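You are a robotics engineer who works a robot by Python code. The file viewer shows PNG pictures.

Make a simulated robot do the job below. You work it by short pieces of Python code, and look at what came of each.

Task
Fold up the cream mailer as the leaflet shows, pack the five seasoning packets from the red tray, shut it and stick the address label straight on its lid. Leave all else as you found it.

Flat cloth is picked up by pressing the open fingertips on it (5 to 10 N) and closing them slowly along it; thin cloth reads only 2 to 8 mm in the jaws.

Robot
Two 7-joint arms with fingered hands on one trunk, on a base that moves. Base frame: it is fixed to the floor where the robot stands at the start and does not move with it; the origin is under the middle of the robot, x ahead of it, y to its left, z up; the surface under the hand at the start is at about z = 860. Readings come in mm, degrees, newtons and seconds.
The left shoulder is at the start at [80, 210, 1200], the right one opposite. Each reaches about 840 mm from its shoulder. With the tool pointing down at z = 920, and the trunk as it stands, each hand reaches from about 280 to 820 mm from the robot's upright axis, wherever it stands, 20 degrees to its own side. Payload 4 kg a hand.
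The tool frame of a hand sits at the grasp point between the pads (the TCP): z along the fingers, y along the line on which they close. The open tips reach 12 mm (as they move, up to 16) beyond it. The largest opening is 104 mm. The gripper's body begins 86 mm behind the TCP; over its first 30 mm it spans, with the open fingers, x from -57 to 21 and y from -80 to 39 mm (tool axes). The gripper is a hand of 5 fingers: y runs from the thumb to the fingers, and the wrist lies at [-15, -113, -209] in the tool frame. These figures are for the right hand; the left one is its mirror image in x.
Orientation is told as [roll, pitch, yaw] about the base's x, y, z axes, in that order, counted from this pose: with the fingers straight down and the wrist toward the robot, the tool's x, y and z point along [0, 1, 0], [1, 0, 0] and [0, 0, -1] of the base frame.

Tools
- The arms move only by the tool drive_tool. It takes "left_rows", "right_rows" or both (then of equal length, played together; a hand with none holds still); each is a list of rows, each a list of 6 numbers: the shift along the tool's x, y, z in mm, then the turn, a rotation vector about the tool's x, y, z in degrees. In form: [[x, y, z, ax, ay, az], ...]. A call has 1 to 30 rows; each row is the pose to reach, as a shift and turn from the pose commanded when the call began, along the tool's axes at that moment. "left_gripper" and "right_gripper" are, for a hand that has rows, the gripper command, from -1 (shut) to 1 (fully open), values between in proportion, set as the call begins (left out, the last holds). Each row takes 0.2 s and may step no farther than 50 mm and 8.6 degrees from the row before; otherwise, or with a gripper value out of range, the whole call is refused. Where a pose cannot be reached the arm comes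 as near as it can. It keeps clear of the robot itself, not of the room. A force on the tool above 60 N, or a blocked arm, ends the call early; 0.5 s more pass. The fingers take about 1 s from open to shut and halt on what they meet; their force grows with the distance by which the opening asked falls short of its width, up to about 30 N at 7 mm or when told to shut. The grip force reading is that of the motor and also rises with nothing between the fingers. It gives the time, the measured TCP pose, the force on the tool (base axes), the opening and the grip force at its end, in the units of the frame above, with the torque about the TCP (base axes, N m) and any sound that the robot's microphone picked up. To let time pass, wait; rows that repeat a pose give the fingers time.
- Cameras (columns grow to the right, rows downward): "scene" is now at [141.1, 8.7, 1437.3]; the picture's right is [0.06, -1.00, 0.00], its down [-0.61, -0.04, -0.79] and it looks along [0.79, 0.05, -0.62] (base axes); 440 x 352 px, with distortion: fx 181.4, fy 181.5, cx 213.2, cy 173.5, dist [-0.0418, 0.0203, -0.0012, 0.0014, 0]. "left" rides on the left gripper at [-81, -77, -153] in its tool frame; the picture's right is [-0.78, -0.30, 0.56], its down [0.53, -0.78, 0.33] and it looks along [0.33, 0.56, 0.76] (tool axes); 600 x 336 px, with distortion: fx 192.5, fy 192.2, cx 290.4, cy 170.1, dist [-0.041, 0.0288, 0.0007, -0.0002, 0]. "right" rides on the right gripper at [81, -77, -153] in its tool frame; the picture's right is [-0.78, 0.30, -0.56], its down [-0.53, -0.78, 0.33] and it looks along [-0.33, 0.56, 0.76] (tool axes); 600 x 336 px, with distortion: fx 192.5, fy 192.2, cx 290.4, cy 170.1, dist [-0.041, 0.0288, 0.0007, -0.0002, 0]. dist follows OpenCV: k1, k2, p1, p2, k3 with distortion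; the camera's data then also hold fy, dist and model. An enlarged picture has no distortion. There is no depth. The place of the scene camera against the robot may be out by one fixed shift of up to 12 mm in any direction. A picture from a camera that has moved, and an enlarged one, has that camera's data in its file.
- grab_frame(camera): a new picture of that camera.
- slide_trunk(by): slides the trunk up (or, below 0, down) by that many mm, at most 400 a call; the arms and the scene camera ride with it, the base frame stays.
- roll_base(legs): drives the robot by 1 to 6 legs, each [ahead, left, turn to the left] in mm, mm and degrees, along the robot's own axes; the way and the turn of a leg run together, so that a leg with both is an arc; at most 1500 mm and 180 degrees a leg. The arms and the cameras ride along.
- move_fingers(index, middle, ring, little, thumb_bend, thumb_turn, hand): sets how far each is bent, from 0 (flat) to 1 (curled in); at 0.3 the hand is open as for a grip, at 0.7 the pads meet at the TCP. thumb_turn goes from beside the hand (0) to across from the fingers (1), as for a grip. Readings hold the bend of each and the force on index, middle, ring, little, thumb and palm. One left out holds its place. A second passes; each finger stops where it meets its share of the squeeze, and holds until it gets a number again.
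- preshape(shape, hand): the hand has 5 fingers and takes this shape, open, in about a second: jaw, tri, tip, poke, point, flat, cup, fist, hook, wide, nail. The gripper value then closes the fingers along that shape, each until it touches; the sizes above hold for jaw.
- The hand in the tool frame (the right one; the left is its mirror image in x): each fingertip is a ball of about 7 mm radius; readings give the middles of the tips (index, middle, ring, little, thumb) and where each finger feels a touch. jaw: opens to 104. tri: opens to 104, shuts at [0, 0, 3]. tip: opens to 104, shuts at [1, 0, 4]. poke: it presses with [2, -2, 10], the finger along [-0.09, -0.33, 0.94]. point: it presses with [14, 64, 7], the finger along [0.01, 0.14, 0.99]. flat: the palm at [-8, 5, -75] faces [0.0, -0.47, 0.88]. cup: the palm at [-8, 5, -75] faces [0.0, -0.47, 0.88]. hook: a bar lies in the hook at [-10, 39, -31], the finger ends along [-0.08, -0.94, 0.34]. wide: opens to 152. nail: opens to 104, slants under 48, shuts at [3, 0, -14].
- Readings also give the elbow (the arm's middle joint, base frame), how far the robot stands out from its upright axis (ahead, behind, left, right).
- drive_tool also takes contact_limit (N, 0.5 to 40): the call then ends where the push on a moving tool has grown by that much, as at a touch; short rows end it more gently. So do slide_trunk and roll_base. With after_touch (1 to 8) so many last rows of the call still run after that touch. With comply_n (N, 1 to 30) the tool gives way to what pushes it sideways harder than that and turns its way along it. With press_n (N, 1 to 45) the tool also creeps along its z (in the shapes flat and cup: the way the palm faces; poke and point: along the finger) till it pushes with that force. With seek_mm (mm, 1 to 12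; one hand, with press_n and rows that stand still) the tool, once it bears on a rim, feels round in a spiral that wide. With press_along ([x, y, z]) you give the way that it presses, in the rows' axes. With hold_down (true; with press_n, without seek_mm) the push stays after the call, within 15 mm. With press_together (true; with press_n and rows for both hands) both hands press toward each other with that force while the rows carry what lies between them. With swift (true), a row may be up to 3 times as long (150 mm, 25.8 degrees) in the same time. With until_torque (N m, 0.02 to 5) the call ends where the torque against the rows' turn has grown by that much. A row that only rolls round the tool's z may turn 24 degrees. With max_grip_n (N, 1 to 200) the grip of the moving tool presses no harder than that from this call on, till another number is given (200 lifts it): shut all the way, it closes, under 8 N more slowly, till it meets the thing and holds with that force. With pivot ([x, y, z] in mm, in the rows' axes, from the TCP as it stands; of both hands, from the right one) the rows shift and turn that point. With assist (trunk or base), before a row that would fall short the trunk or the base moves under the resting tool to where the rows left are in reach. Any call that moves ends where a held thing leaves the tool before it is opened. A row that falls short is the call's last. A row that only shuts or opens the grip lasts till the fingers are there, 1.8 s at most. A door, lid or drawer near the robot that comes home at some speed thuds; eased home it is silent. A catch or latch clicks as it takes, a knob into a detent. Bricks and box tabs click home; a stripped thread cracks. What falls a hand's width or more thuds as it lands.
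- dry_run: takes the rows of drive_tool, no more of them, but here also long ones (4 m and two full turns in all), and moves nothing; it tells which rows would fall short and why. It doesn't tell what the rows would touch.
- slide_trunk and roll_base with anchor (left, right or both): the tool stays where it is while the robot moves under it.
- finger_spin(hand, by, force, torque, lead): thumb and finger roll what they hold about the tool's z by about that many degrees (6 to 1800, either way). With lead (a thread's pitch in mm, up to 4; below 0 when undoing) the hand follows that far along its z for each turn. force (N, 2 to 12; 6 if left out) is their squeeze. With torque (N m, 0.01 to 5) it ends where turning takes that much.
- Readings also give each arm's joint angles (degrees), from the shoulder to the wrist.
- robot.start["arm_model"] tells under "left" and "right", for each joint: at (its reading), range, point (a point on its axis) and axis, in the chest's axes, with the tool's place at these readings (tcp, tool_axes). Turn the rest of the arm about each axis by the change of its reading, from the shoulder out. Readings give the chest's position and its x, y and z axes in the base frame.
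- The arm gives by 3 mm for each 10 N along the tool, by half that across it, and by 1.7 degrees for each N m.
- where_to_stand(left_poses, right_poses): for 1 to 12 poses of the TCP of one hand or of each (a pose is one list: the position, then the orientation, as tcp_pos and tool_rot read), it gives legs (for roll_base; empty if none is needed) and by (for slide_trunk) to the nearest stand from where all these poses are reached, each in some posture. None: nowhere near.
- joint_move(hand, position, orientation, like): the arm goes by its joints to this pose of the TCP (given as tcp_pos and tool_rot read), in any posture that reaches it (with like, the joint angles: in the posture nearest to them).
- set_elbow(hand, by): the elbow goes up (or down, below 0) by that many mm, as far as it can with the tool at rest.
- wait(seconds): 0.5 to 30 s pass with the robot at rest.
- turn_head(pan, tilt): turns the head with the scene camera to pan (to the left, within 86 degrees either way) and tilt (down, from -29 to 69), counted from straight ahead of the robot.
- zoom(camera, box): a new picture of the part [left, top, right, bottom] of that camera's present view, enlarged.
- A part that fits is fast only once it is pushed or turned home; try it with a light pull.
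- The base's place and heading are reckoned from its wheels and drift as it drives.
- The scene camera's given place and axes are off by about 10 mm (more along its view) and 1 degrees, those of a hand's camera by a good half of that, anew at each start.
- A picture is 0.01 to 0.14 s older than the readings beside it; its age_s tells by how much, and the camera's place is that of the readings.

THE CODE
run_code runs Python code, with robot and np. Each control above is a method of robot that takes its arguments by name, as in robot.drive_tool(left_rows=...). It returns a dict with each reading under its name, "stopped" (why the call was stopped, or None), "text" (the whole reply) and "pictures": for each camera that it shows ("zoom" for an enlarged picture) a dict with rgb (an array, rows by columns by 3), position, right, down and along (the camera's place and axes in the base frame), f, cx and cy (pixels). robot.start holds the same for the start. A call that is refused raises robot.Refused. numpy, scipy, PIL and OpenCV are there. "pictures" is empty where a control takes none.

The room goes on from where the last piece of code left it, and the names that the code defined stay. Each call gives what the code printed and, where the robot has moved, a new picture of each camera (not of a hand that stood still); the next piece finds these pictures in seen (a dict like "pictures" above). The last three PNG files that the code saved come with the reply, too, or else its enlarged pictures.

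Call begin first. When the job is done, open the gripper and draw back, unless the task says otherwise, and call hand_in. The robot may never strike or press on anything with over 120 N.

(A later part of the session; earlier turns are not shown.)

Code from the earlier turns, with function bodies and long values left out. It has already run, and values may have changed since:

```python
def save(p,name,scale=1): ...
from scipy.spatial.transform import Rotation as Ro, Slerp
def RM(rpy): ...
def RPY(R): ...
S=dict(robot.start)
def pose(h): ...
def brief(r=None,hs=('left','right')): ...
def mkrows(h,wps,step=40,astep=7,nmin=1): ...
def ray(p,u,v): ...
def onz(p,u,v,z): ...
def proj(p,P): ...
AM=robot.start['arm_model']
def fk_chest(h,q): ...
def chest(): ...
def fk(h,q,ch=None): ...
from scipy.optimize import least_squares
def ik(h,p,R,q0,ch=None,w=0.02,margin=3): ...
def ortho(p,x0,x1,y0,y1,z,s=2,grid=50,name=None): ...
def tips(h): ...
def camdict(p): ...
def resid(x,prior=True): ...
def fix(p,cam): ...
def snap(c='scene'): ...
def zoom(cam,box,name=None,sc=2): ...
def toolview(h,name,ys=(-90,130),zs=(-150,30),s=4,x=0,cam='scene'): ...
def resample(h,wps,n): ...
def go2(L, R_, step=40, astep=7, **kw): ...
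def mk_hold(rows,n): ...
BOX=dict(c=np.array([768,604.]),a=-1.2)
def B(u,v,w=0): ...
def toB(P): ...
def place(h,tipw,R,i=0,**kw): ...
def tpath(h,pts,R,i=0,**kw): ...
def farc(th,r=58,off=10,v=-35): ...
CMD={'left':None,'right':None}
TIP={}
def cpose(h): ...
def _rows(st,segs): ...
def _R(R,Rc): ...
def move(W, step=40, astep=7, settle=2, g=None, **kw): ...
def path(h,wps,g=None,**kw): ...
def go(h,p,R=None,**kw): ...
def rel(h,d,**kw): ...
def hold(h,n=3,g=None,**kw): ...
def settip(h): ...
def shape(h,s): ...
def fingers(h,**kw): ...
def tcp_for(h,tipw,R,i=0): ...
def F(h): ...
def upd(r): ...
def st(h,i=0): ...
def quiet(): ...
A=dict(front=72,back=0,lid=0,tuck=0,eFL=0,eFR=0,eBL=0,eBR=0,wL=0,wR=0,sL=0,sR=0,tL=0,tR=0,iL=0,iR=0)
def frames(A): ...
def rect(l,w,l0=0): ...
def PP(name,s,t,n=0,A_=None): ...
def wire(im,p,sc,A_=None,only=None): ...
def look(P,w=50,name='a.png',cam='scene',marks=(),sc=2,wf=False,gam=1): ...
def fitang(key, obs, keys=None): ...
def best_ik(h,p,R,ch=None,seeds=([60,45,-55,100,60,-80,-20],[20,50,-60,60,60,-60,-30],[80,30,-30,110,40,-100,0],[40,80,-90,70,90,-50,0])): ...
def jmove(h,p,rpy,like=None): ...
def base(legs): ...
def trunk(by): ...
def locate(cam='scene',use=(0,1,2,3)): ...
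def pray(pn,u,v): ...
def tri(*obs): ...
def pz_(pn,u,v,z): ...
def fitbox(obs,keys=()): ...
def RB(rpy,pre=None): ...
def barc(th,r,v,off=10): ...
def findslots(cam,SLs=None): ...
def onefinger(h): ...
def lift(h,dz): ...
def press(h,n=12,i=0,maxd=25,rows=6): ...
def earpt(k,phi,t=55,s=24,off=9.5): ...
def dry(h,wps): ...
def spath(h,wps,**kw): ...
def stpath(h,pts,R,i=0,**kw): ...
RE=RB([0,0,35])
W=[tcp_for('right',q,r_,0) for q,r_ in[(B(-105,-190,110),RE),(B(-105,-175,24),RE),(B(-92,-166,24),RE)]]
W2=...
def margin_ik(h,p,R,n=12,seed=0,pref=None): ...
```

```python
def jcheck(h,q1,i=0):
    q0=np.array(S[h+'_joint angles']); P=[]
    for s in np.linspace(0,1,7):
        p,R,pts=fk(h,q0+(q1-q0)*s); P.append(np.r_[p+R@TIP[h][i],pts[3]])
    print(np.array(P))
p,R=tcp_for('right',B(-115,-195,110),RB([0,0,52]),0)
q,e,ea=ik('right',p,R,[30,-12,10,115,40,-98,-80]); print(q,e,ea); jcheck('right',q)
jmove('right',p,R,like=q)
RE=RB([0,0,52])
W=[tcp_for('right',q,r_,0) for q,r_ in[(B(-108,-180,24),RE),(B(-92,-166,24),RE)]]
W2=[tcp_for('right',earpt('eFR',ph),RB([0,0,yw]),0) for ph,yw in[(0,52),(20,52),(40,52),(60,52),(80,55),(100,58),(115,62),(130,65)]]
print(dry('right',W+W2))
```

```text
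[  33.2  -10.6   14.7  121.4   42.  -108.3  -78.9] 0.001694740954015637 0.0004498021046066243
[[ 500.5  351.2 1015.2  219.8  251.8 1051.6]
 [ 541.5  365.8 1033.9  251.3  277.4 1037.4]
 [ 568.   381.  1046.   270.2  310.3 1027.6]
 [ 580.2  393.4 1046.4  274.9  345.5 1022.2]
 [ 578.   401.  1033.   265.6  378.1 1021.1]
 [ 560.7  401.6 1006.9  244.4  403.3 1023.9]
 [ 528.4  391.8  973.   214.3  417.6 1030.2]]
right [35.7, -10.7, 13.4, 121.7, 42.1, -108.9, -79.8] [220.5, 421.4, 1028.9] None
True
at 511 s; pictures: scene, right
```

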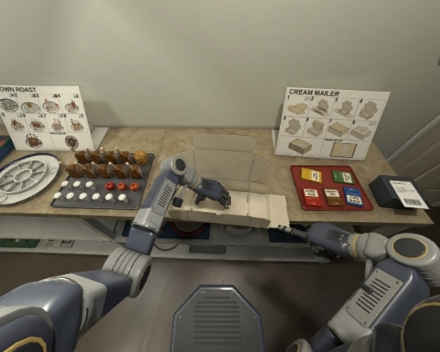

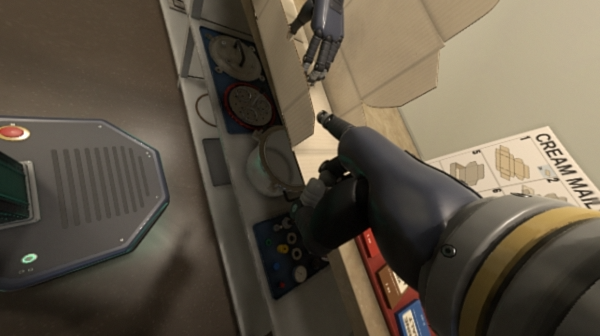

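```python
A['front']=93
W2=[tcp_for('right',earpt('eFR',ph),RB([0,0,yw]),0) for ph,yw in[(0,52),(20,52),(40,52),(60,52),(80,55),(100,58),(115,62),(130,65)]]
path('right',W,step=25); st('right'); print(S['right_joint angles'])
path('right',W2[:5],step=8); st('right')
A['eFR']=80; look([660,500,900],55,'a.png',sc=2,wf=True)
path('right',W2[5:],step=8); st('right')
A['eFR']=128; look([660,500,900],55,'b.png',sc=2,wf=True)
path('right',W2[2:7][::-1],step=12); st('right')
A['eFR']=90; look([660,500,900],55,'c.png',sc=2,wf=True)
```

```text
right tip [ -90.3 -163.2   24.4] F [ 0.6  0.1 -0.1] ff [0.0, 0.0, 0.0, 0.1, 0.1, 0.0]
[28.4, -16.1, 8.8, 108.2, 39.1, -87.5, -82.7]
right tip [ -12.9 -131.7   26.8] F [-0.  -1.  -0.4] ff [0.5, 0.0, 0.0, 0.0, 0.0, 0.0]
right tip [-14.  -82.   30.8] F [ 0.4 -0.8 -0.2] ff [0.6, 0.0, 0.0, 0.0, 0.0, 0.1]
right tip [ -44.6 -163.2   21.7] F [-0.2  0.  -0. ] ff [0.0, 0.0, 0.0, 0.0, 0.1, 0.1]
at 526 s; pictures: scene, right, a.png, b.png, c.png
```

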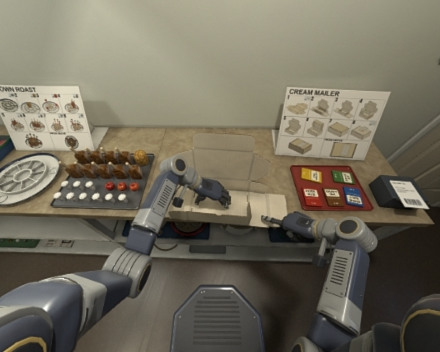

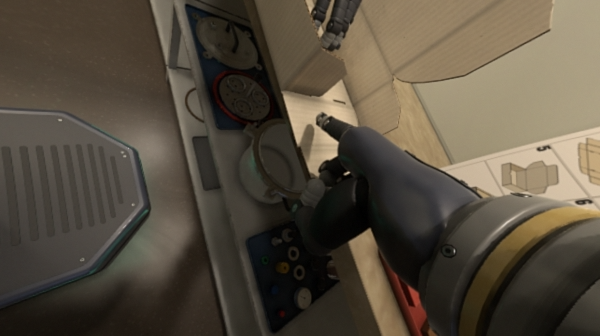

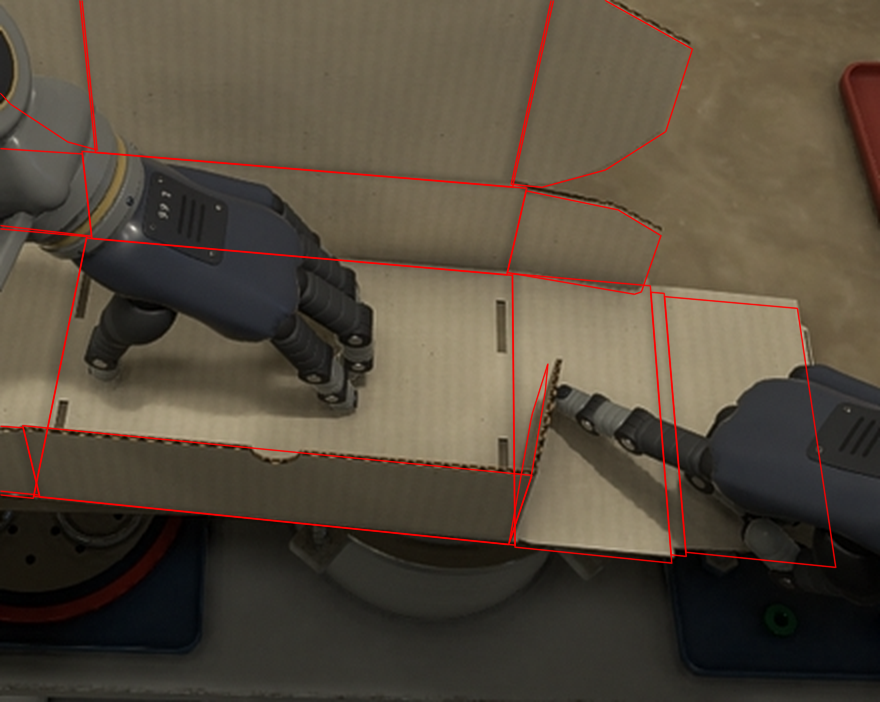

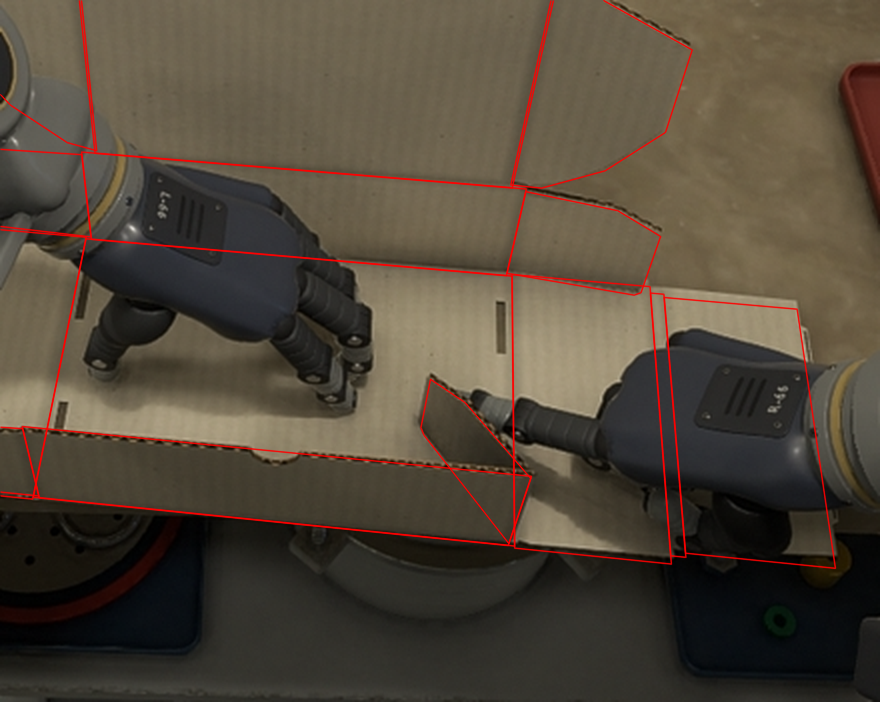

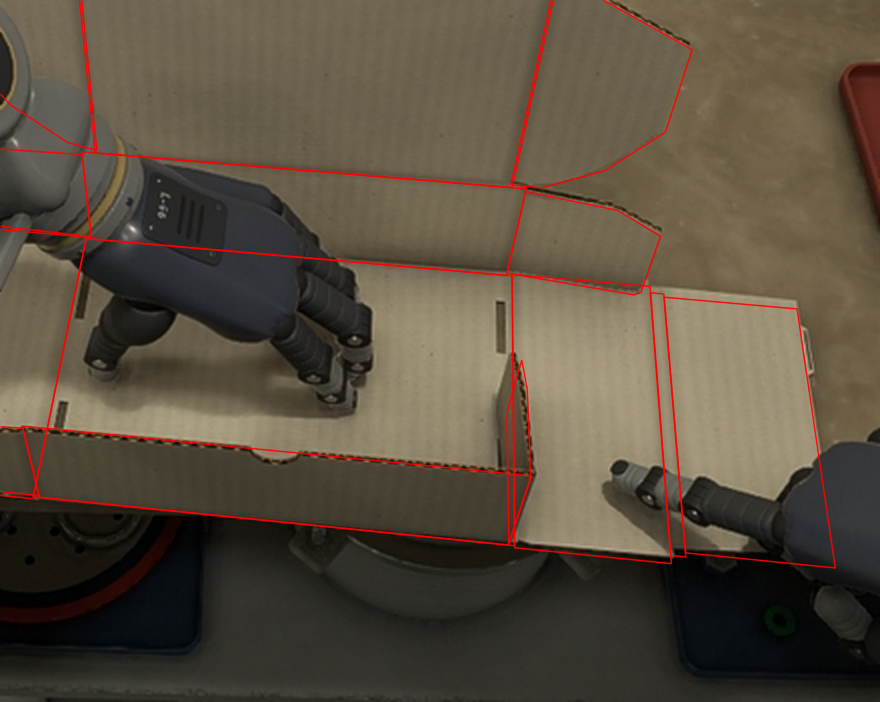

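```python
A['eFR']=93
W=[tcp_for('right',q,RB([0,0,yw]),0) for q,yw in[(B(-20,-205,30),58),(B(60,-212,30),72),(B(100,-205,24),78),(B(98,-168,22),80)]]
A['back']=86
W2=[tcp_for('right',earpt('eBR',ph,s=22),RB([0,0,yw]),0) for ph,yw in[(5,80),(25,80),(45,80)]]
A['back']=90
W2+=[tcp_for('right',earpt('eBR',ph,s=22),RB([0,0,yw]),0) for ph,yw in[(65,80),(85,80),(100,80),(115,80),(128,80)]]
assert dry('right',W+W2)
path('right',W,step=25); st('right'); print(S['right_joint angles'])
path('right',W2[:5],step=8); st('right')
A['eBR']=85; look([680,500,900],55,'a.png',sc=2,wf=True)
path('right',W2[5:],step=8); st('right')
A['eBR']=128; look([680,500,900],55,'b.png',sc=2,wf=True)
path('right',W2[2:7][::-1],step=12); st('right')
A['eBR']=90; look([680,500,900],55,'c.png',sc=2,wf=True)
```

```text
right tip [  99.5 -166.6   19.7] F [ 0.1 -0.1 -0. ] ff [0.0, 0.0, 0.0, 0.0, 0.1, 0.0]
[21.7, 39.1, 4.1, 45.8, 33.8, -91.2, -99.7]
right tip [  29.  -123.2   28.5] F [-0.1 -1.  -0.1] ff [0.9, 0.1, 0.1, 0.0, 0.0, 0.0]
right tip [ 19.4 -94.8  10. ] F [-0.6 -0.6  0.4] ff [0.3, 0.0, 0.0, 0.0, 0.1, 0.0]
right tip [  46.3 -158.4   22.8] F [-0.1 -0.1 -0.6] ff [0.0, 0.1, 0.1, 0.0, 0.0, 0.1]
at 542 s; pictures: scene, right, a.png, b.png, c.png
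```

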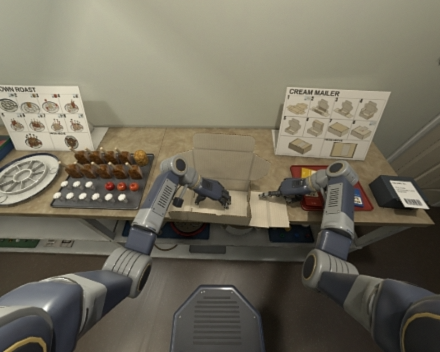

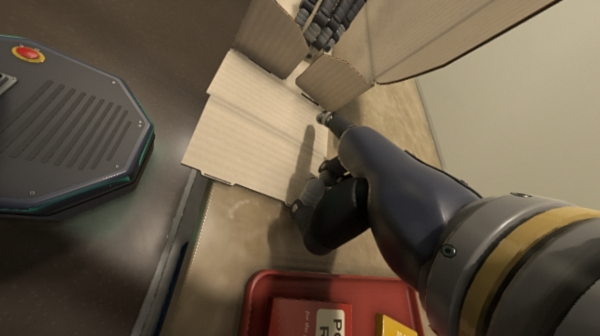

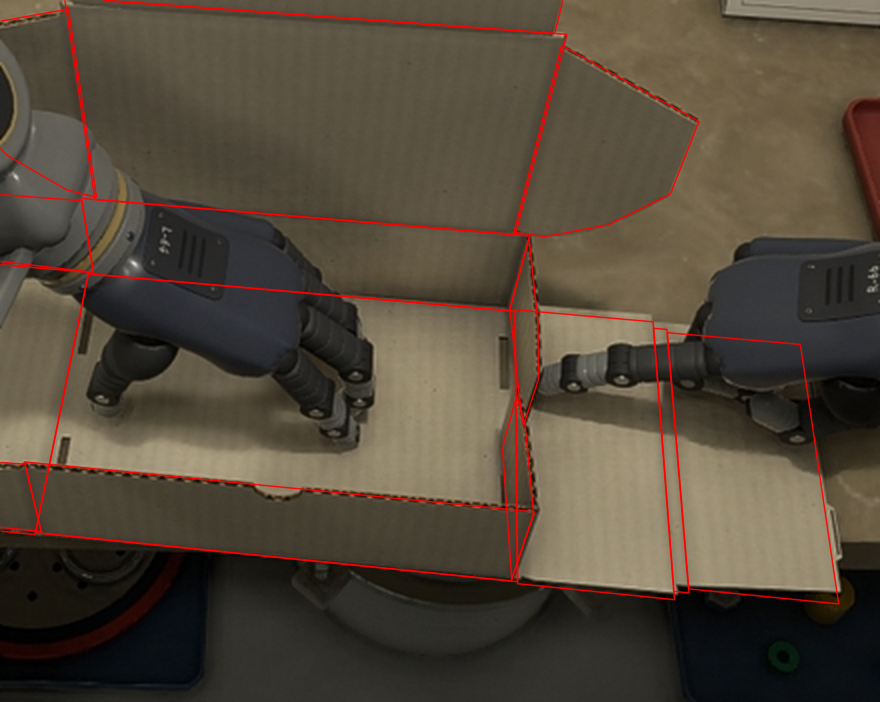

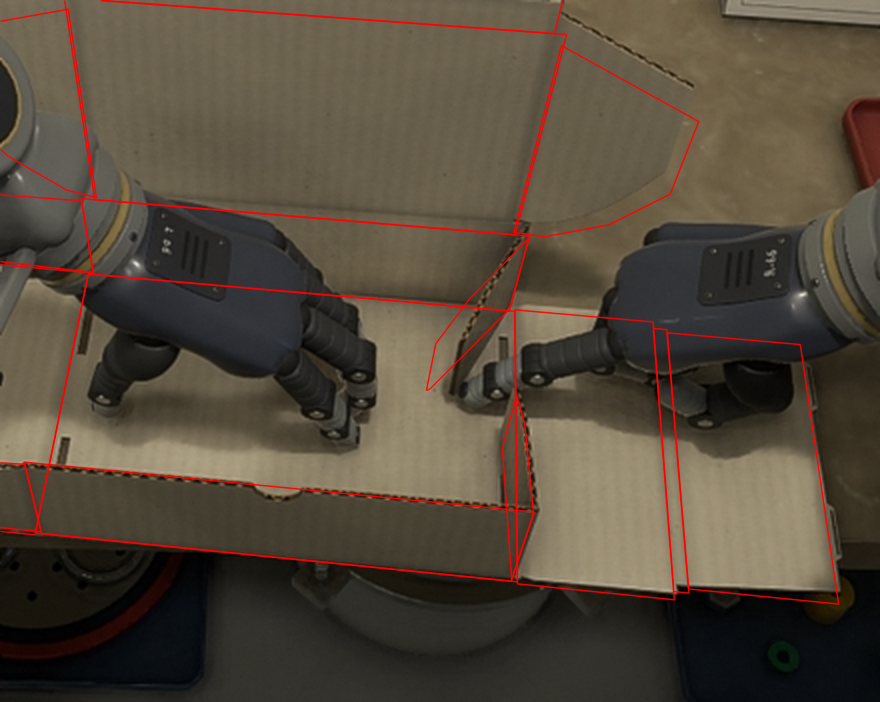

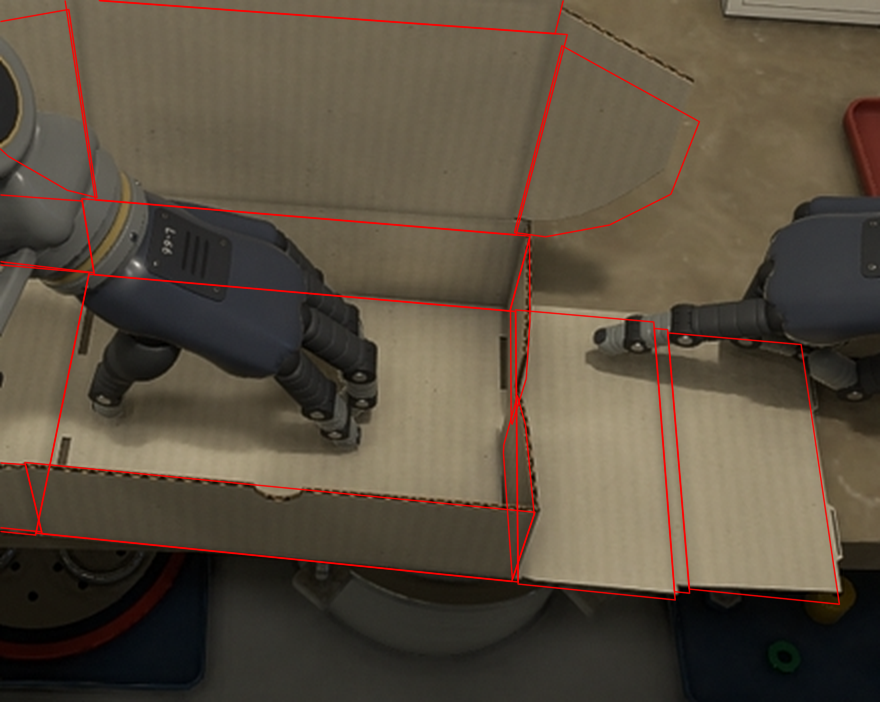

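```python
A.update(eBR=89,back=84)
stpath('right',[B(30,-215,40),B(0,-215,170)],RB([0,0,75]),0)
lift('left',120)
spath('left',[(B(-60,230,190),RB([0,0,-60]))]); onefinger('left')
shape('right','jaw'); hold('right',4,g=1); settip('right'); locate()
spath('right',[(B(-8,-25,140),RB([0,-1.5,90]))]); print(S['right_joint angles'])
spath('right',[(B(-8,-25,24),None)],step=25); press('right',24,1,rows=8); print(toB(tips('right'))); locate(); settip('left'); print(TIP['left'][0],S['left_joint angles'])
look([680,620,900],75,'c.png',sc=2,wf=True)
```

```text
OFF left [ -1.9   0.8 -13.3] [ 0.6  0.5 -0.1] [-0.2, 0.1, 0.3] []
left [-11.4  94.  -21.6] [0.01, 0.93, 0.95, 0.96, 1.0, 1.0]
scene [(0, array([712.3, 680.8])), (2, array([693.9, 461.2]))]
BOX [663.9 574.3] -4.81 res 0.1
[23.3, 36.8, -46.1, 89.0, 59.1, -89.7, -49.2]
press right [ 6.4 35.1  6.7] [-1.4 -2.4 20.2] [0.0, 13.8, 0.0, 0.0, 9.2, 0.0] None
[[-11.   34.6   7.1]
 [  6.4  35.1   6.7]
 [ 22.1  35.3   9.3]
 [ 36.9  31.6  31.3]
 [ -7.4 -83.6   5.8]]
scene [(0, array([712.5, 680.8])), (2, array([694.3, 462.4]))]
BOX [664.1 574.9] -4.77 res 0.7
[-12.   95.4 -25.4] [34.4, 30.4, -16.7, 101.4, 52.0, -115.4, -55.5]
at 568 s; pictures: scene, right, left, c.png
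```

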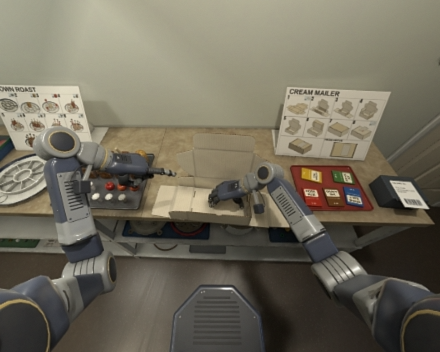

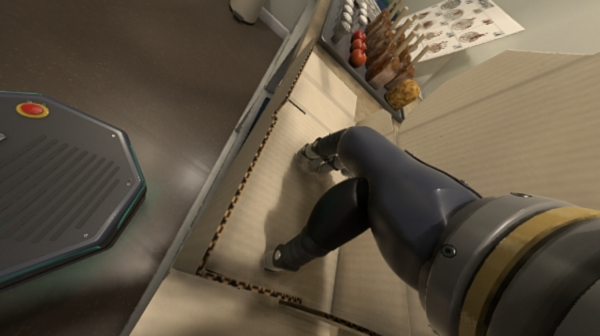

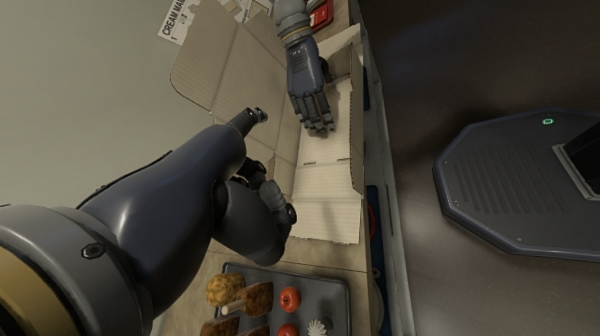

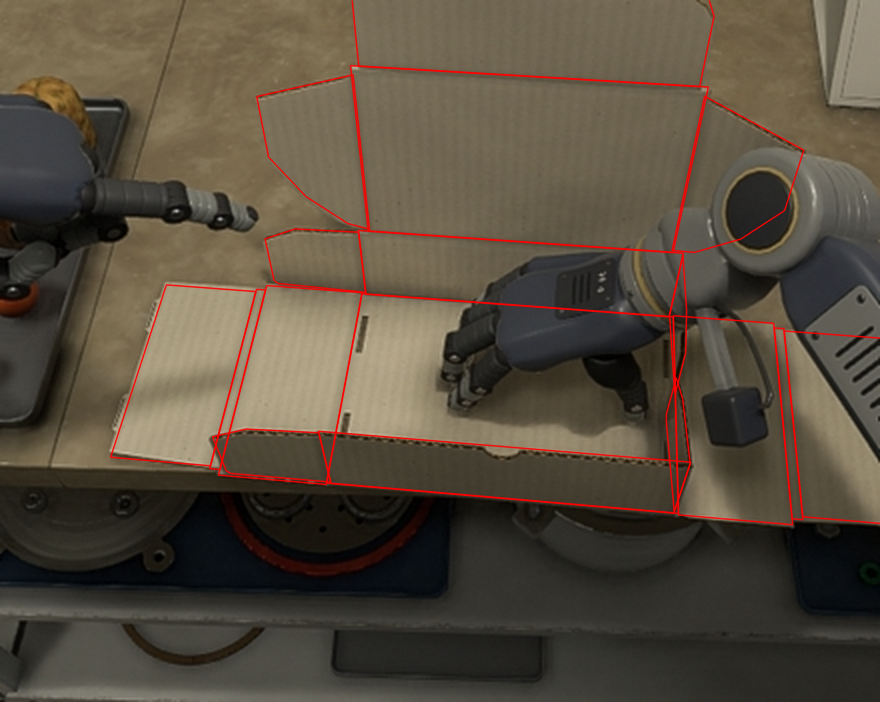

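```python
A['front']=93
W=[tcp_for('left',q,RB([0,0,yw]),0) for q,yw in[(B(-108,175,120),-55),(B(-108,175,24),-55),(B(-92,166,24),-55)]]
W2=[tcp_for('left',earpt('eFL',ph),RB([0,0,-yw]),0) for ph,yw in[(0,55),(20,55),(40,55),(60,55),(80,57),(100,60),(115,62),(127,65)]]
if not dry('left',W+W2):
    q,e,ea=ik('left',*W[0],[30,-12,10,115,40,-98,-80]); print(q,e,ea); jcheck('left',q)
else:
    path('left',W,step=25); st('left'); print(S['left_joint angles'])
    path('left',W2,step=8); st('left')
    A['eFL']=125; look([660,660,900],55,'b.png',sc=2,wf=True)
    path('left',W2[2:7][::-1],step=12); st('left')
    A['eFL']=90; look([660,660,900],55,'c.png',sc=2,wf=True)
```

```text
left tip [-92.4 165.4  26.1] F [-0.  -0.2  0.2] ff [0.0, 0.1, 0.0, 0.0, 0.1, 0.1]
[48.3, -0.5, -15.9, 96.7, 37.2, -96.8, -88.5]
left tip [-14.2  89.   21.5] F [ 0.4  0.5 -0.1] ff [0.6, 0.0, 0.0, 0.0, 0.0, 0.0]
left tip [-45.6 159.7  20.3] F [-0.1  0.  -0.1] ff [0.0, 0.0, 0.1, 0.1, 0.0, 0.1]
at 583 s; pictures: scene, left, b.png, c.png
```

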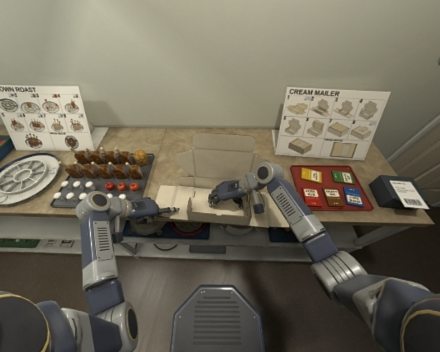

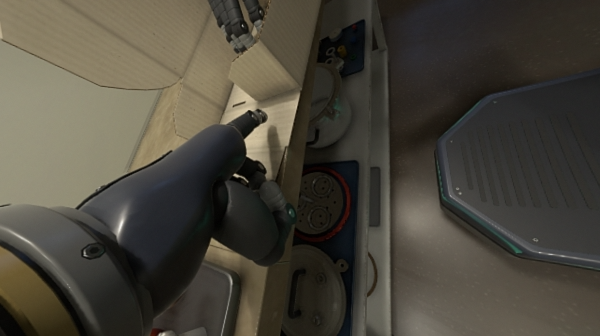

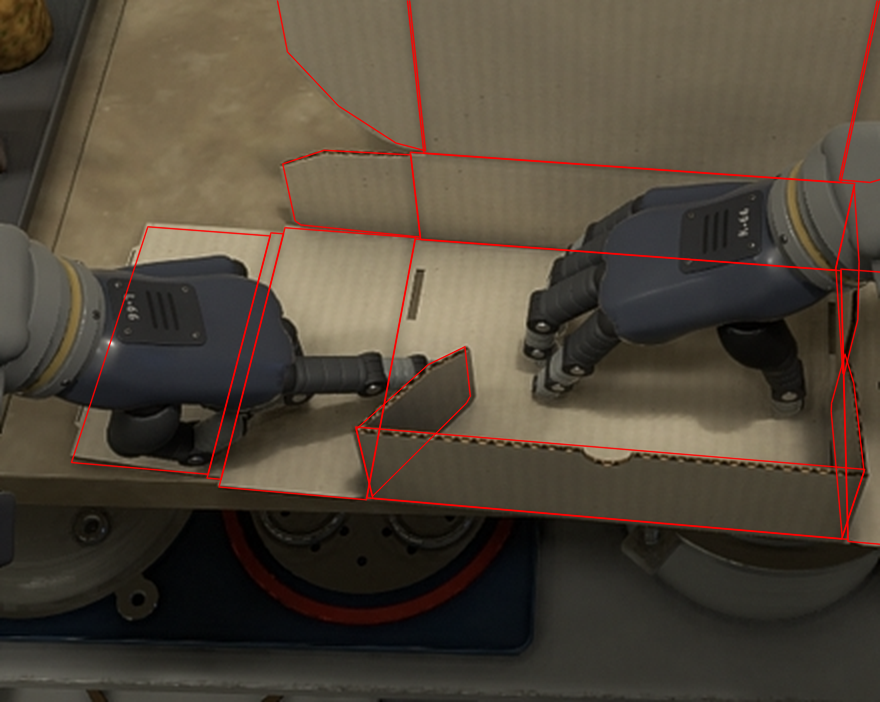

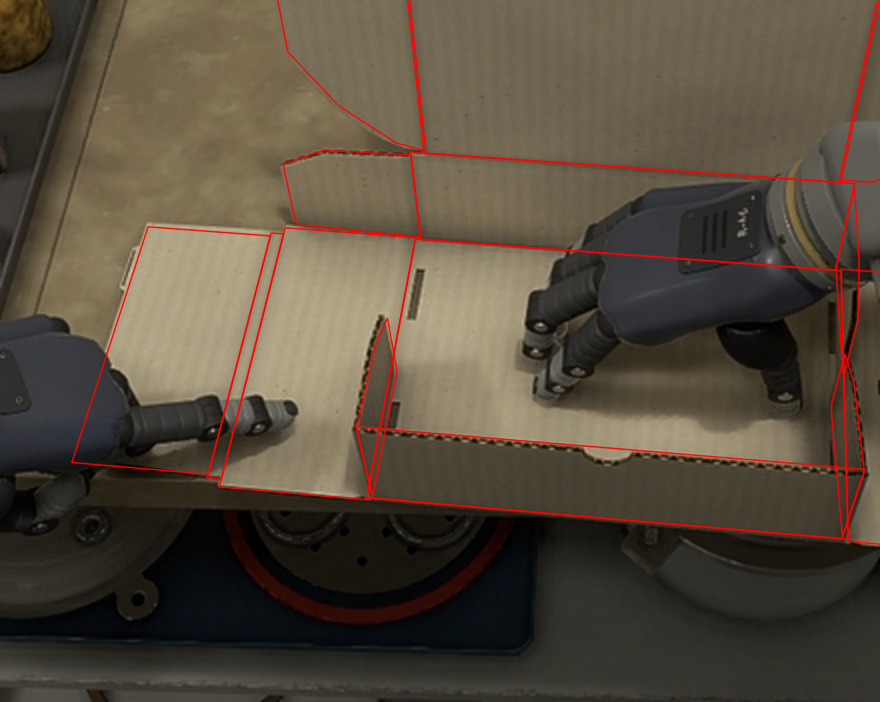

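```python
A['eFL']=89; settip('left'); print(TIP['left'][0])
W=[tcp_for('left',q,RB([0,0,-yw]),0) for q,yw in[(B(-20,175,75),60),(B(50,178,82),68),(B(104,178,82),72),(B(102,168,22),74)]]
A['back']=86
W2=[tcp_for('left',earpt('eBL',ph,s=22),RB([0,0,-yw]),0) for ph,yw in[(0,75),(22,76),(45,77)]]
A['back']=90
W2+=[tcp_for('left',earpt('eBL',ph,s=22),RB([0,0,-yw]),0) for ph,yw in[(65,78),(85,78),(100,78),(115,78),(127,78)]]
assert dry('left',W+W2)
path('left',W,step=20); st('left'); print(S['left_joint angles'])
look([760,780,900],60,'a.png',sc=2)
path('left',W2,step=8); st('left')
A['eBL']=125; look([690,660,900],55,'b.png',sc=2,wf=True)
path('left',W2[2:7][::-1],step=12); st('left')
A['eBL']=90; A['back']=86; look([680,600,900],65,'c.png',sc=2.5,wf=True)
```

```text
[-13.   96.2 -24.7]
left tip [102.4 168.   19.8] F [ 0.1 -0.2  0.1] ff [0.0, 0.1, 0.0, 0.0, 0.1, 0.1]
[22.5, 51.3, -23.1, 27.0, 56.2, -80.3, -99.2]
left tip [20.7 81.  29.4] F [-0.4  0.8 -0. ] ff [0.7, 0.1, 0.0, 0.1, 0.0, 0.0]
left tip [ 44.8 157.2  22.5] F [-0.1  0.  -0.1] ff [0.0, 0.0, 0.1, 0.0, 0.1, 0.1]
at 598 s; pictures: scene, left, a.png, b.png, c.png
```

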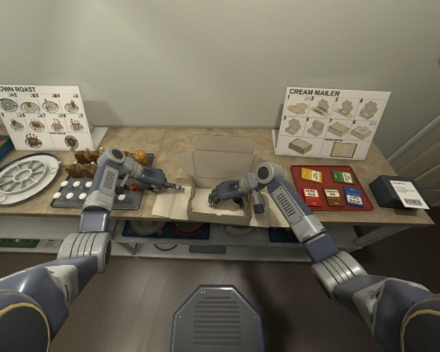

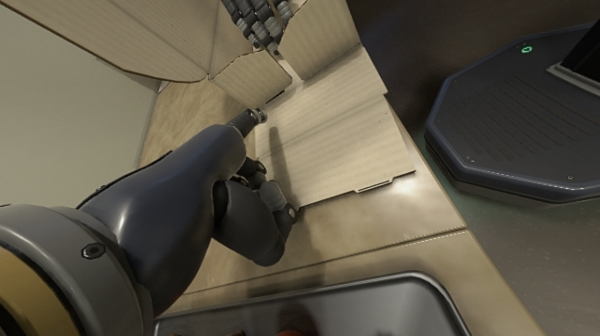

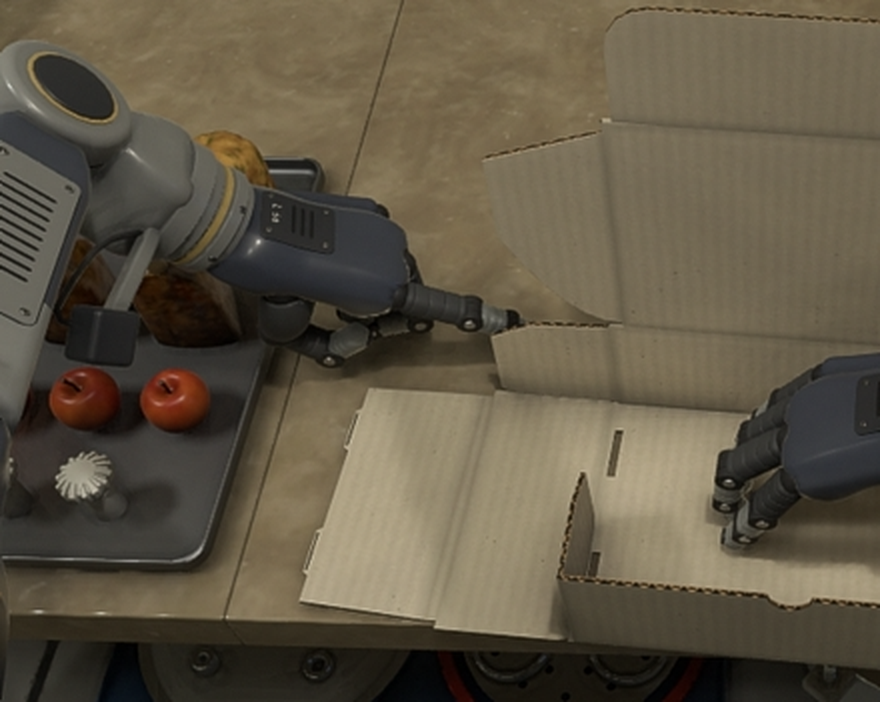

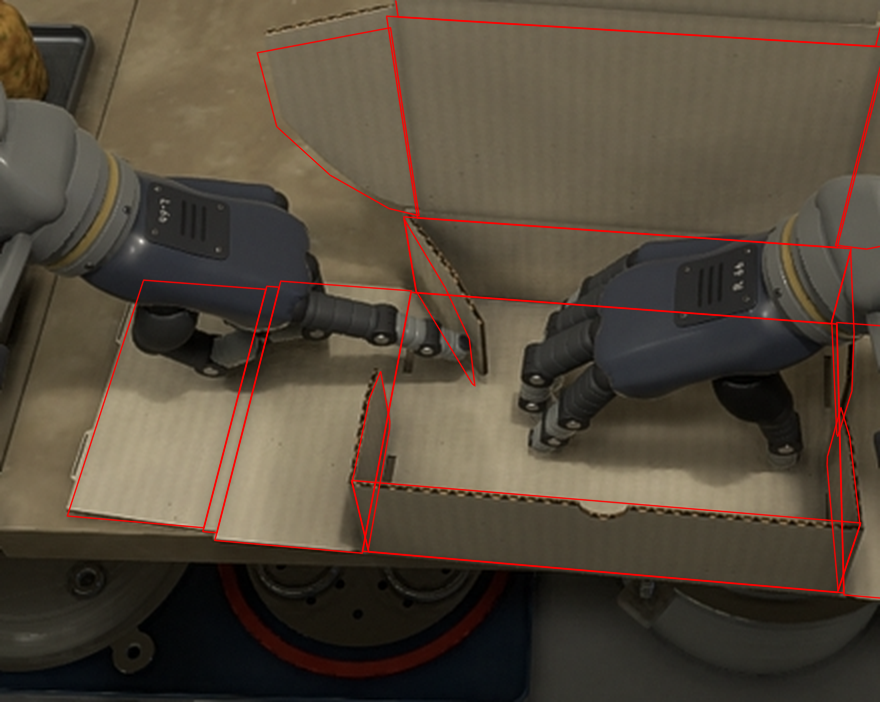

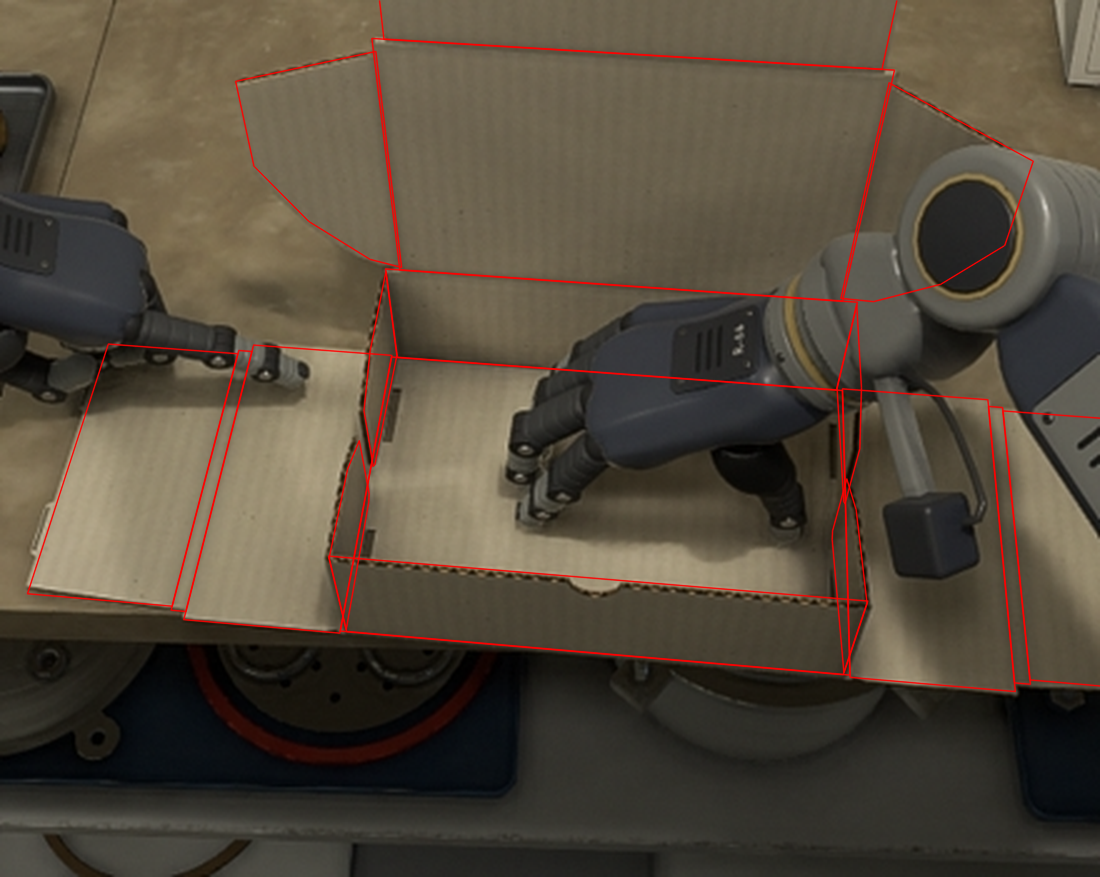

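```python
A.update(eBL=89,back=86)
stpath('left',[B(20,190,60),B(-60,240,130)],RB([0,0,-60]),0)
def relrot(h,da,d=(0,0,0),**kw):
    p,R=cpose(h); return go(h,p+np.array(d,float),Ro.from_euler('z',da,degrees=True).as_matrix()@R,**kw)
CMD['right']=None
relrot('right',12,(-6,0,0),astep=1.5); BOX['a']+=4; locate(); print(toB(tips('right')),F('right'))
look([680,600,900],85,'c.png',sc=2.5,wf=True)
```

```text
scene [(2, array([696.1, 462.2]))]
BOX [658.2 573. ] -0.77 res 0.0
[[-19.5  35.4   7.6]
 [ -4.7  38.4   7.6]
 [ 13.3  39.9   9.8]
 [ 28.4  37.9  31.8]
 [ -4.3 -81.3   6.5]] [-1.7 -0.5 23.8]
at 605 s; pictures: scene, right, left, c.png
```

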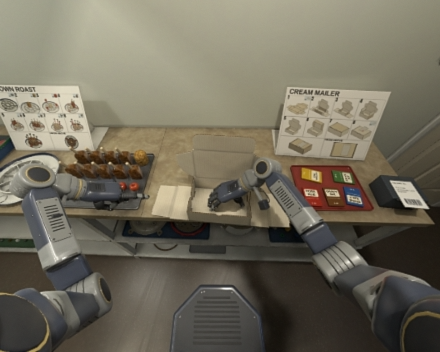

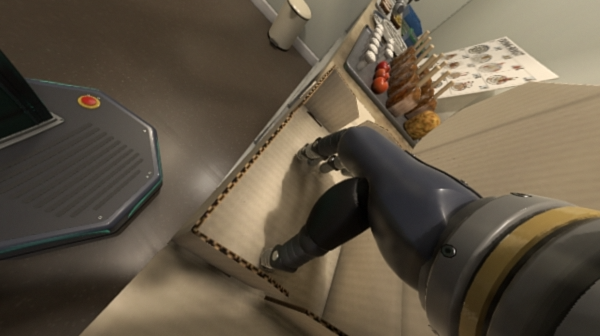

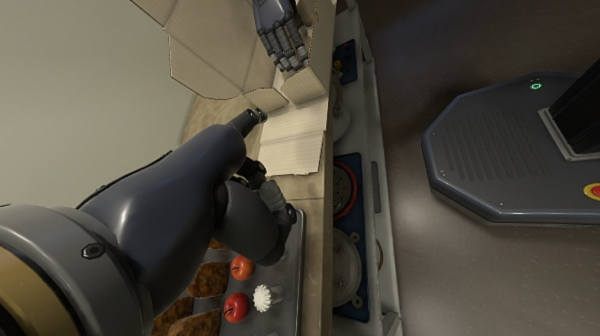

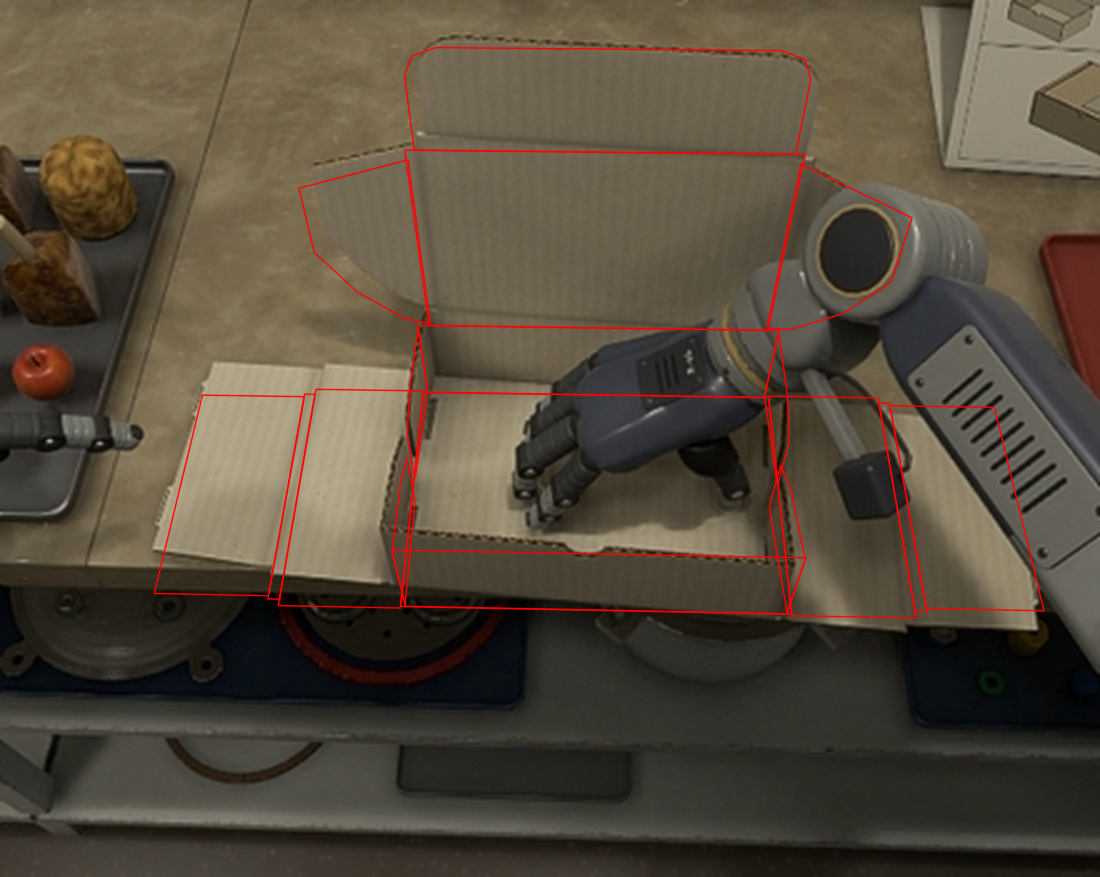

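```python
BOX.update(c=np.array([664,574.5]),a=-4.7)
fitbox([('c','iL',69,-70,153,548),('c','iL',69,70,212,364),('c','sL',73,76,325,365),('c','iR',69,-70,1036,628)])
lift('right',8); print(toB(tips('right')))
spath('right',[(B(-20,25,22),RB([0,0,97]))],step=15); print(toB(tips('right')))
u0=toB(tips('right')[0])[0]
d=(B(-1,0)-B(0,0))*((u0-7.5+73.5)+13); rel('right',d,step=4); print(F('right'))
rel('right',(B(40,0)-B(0,0))); BOX['a']+=3; BOX['c'][0]-=9; locate(use=(0,2))
look([680,600,900],85,'c.png',sc=2.5,wf=True)
```

```text
BOX [665.2 575.2] -4.81 {} res [-0.7  3.6  2.  -2.1 -0.5 -2.2 -0.6  0.1]
OFF right [ -2.1  -0.7 -10.5] [-0.2  0.6  1.4] [0.7, -0.1, -0.1] []
[[-30.7  28.6  16.2]
 [-14.4  32.2  15. ]
 [  1.6  36.2  18. ]
 [ 17.1  35.8  39.8]
 [ -2.  -85.3  14. ]]
[[-32.8  83.2  18.1]
 [-16.4  85.4  17.1]
 [ -0.1  88.3  20.2]
 [ 15.   87.3  42.3]
 [-13.3 -32.7  19.6]]
[0.3 0.2 0.1]
scene []
at 614 s; pictures: scene, right, c.png
```

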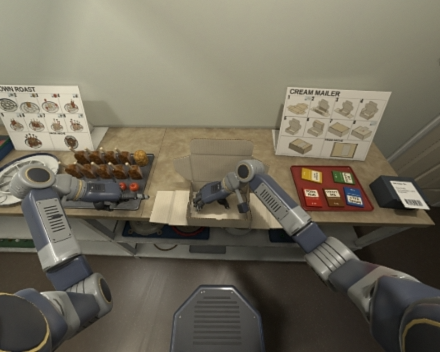

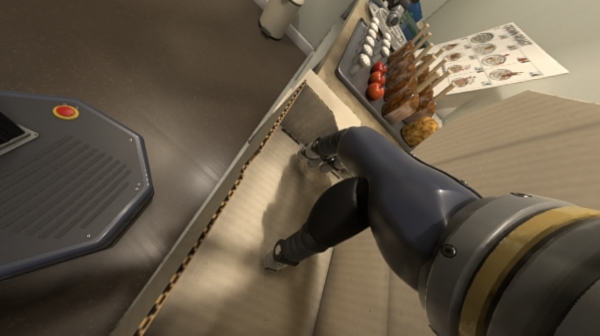

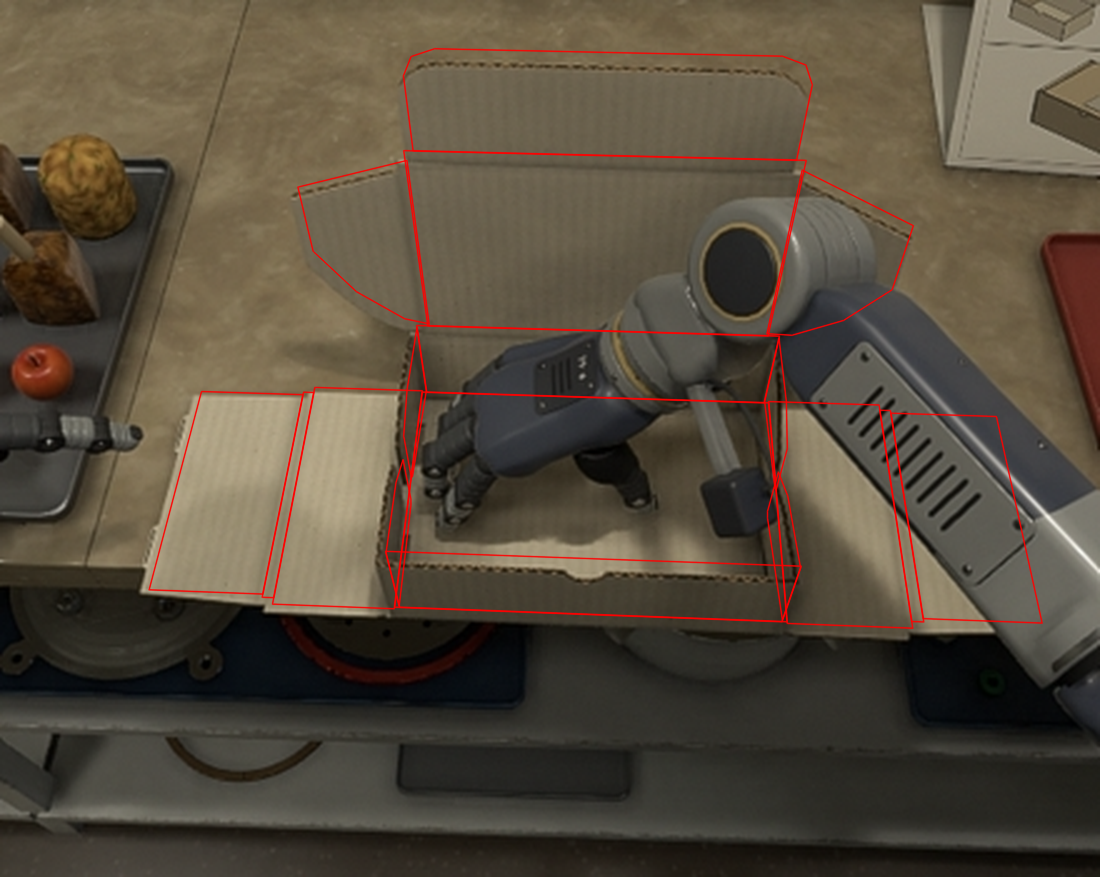

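```python
fitbox([('c','iL',69,-70,141,593),('c','iL',69,70,194,395),('c','sL',73,-76,265,611),('c','sR',73,-76,908,637),('c','lid',147,106,402,163),('c','lid',147,-106,803,172),('c','front',71,113,378,565)],['back','front'])
hold('right',5,g=0); settip('right')
spath('right',[(B(-5,-44,24),RB([0,-1.5,88]))],step=20); press('right',24,1,rows=8); print(toB(tips('right')))
RL=RB([0,-12,-40])
W=[tcp_for('left',q,RL,0) for q in[B(-115,235,60),B(-110,230,-22),B(-62,215,-22)]]
print(B(-62,215,-22)); 
if not dry('left',W):
    q,e,ea=ik('left',*W[0],[30,-12,10,115,40,-98,-80]); print(q,e,ea); jcheck('left',q)
look([660,660,900],65,'c.png',sc=2.5,wf=True)
```

```text
BOX [650.9 577.8] -2.13 {'back': 86.5, 'front': 88.9} res [ 0.6  1.5  2.2 -0.2  0.3 -1.3  1.5  0.5 -4.4 -1.8  0.7  0.9 -0.2 -0. ]
press right [  8.  -11.1   7.5] [-0.9 -0.6 20.6] [2.2, 0.1, 0.1, 0.0, 20.9, 0.0] None
[[ -9.4 -10.4   7.2]
 [  8.  -11.1   7.5]
 [ 24.3 -11.2  10.2]
 [ 39.4 -10.   24.1]
 [ -7.2 -79.    8.7]]
[596.9 795.  841. ]
at 621 s; pictures: scene, right, c.png
```

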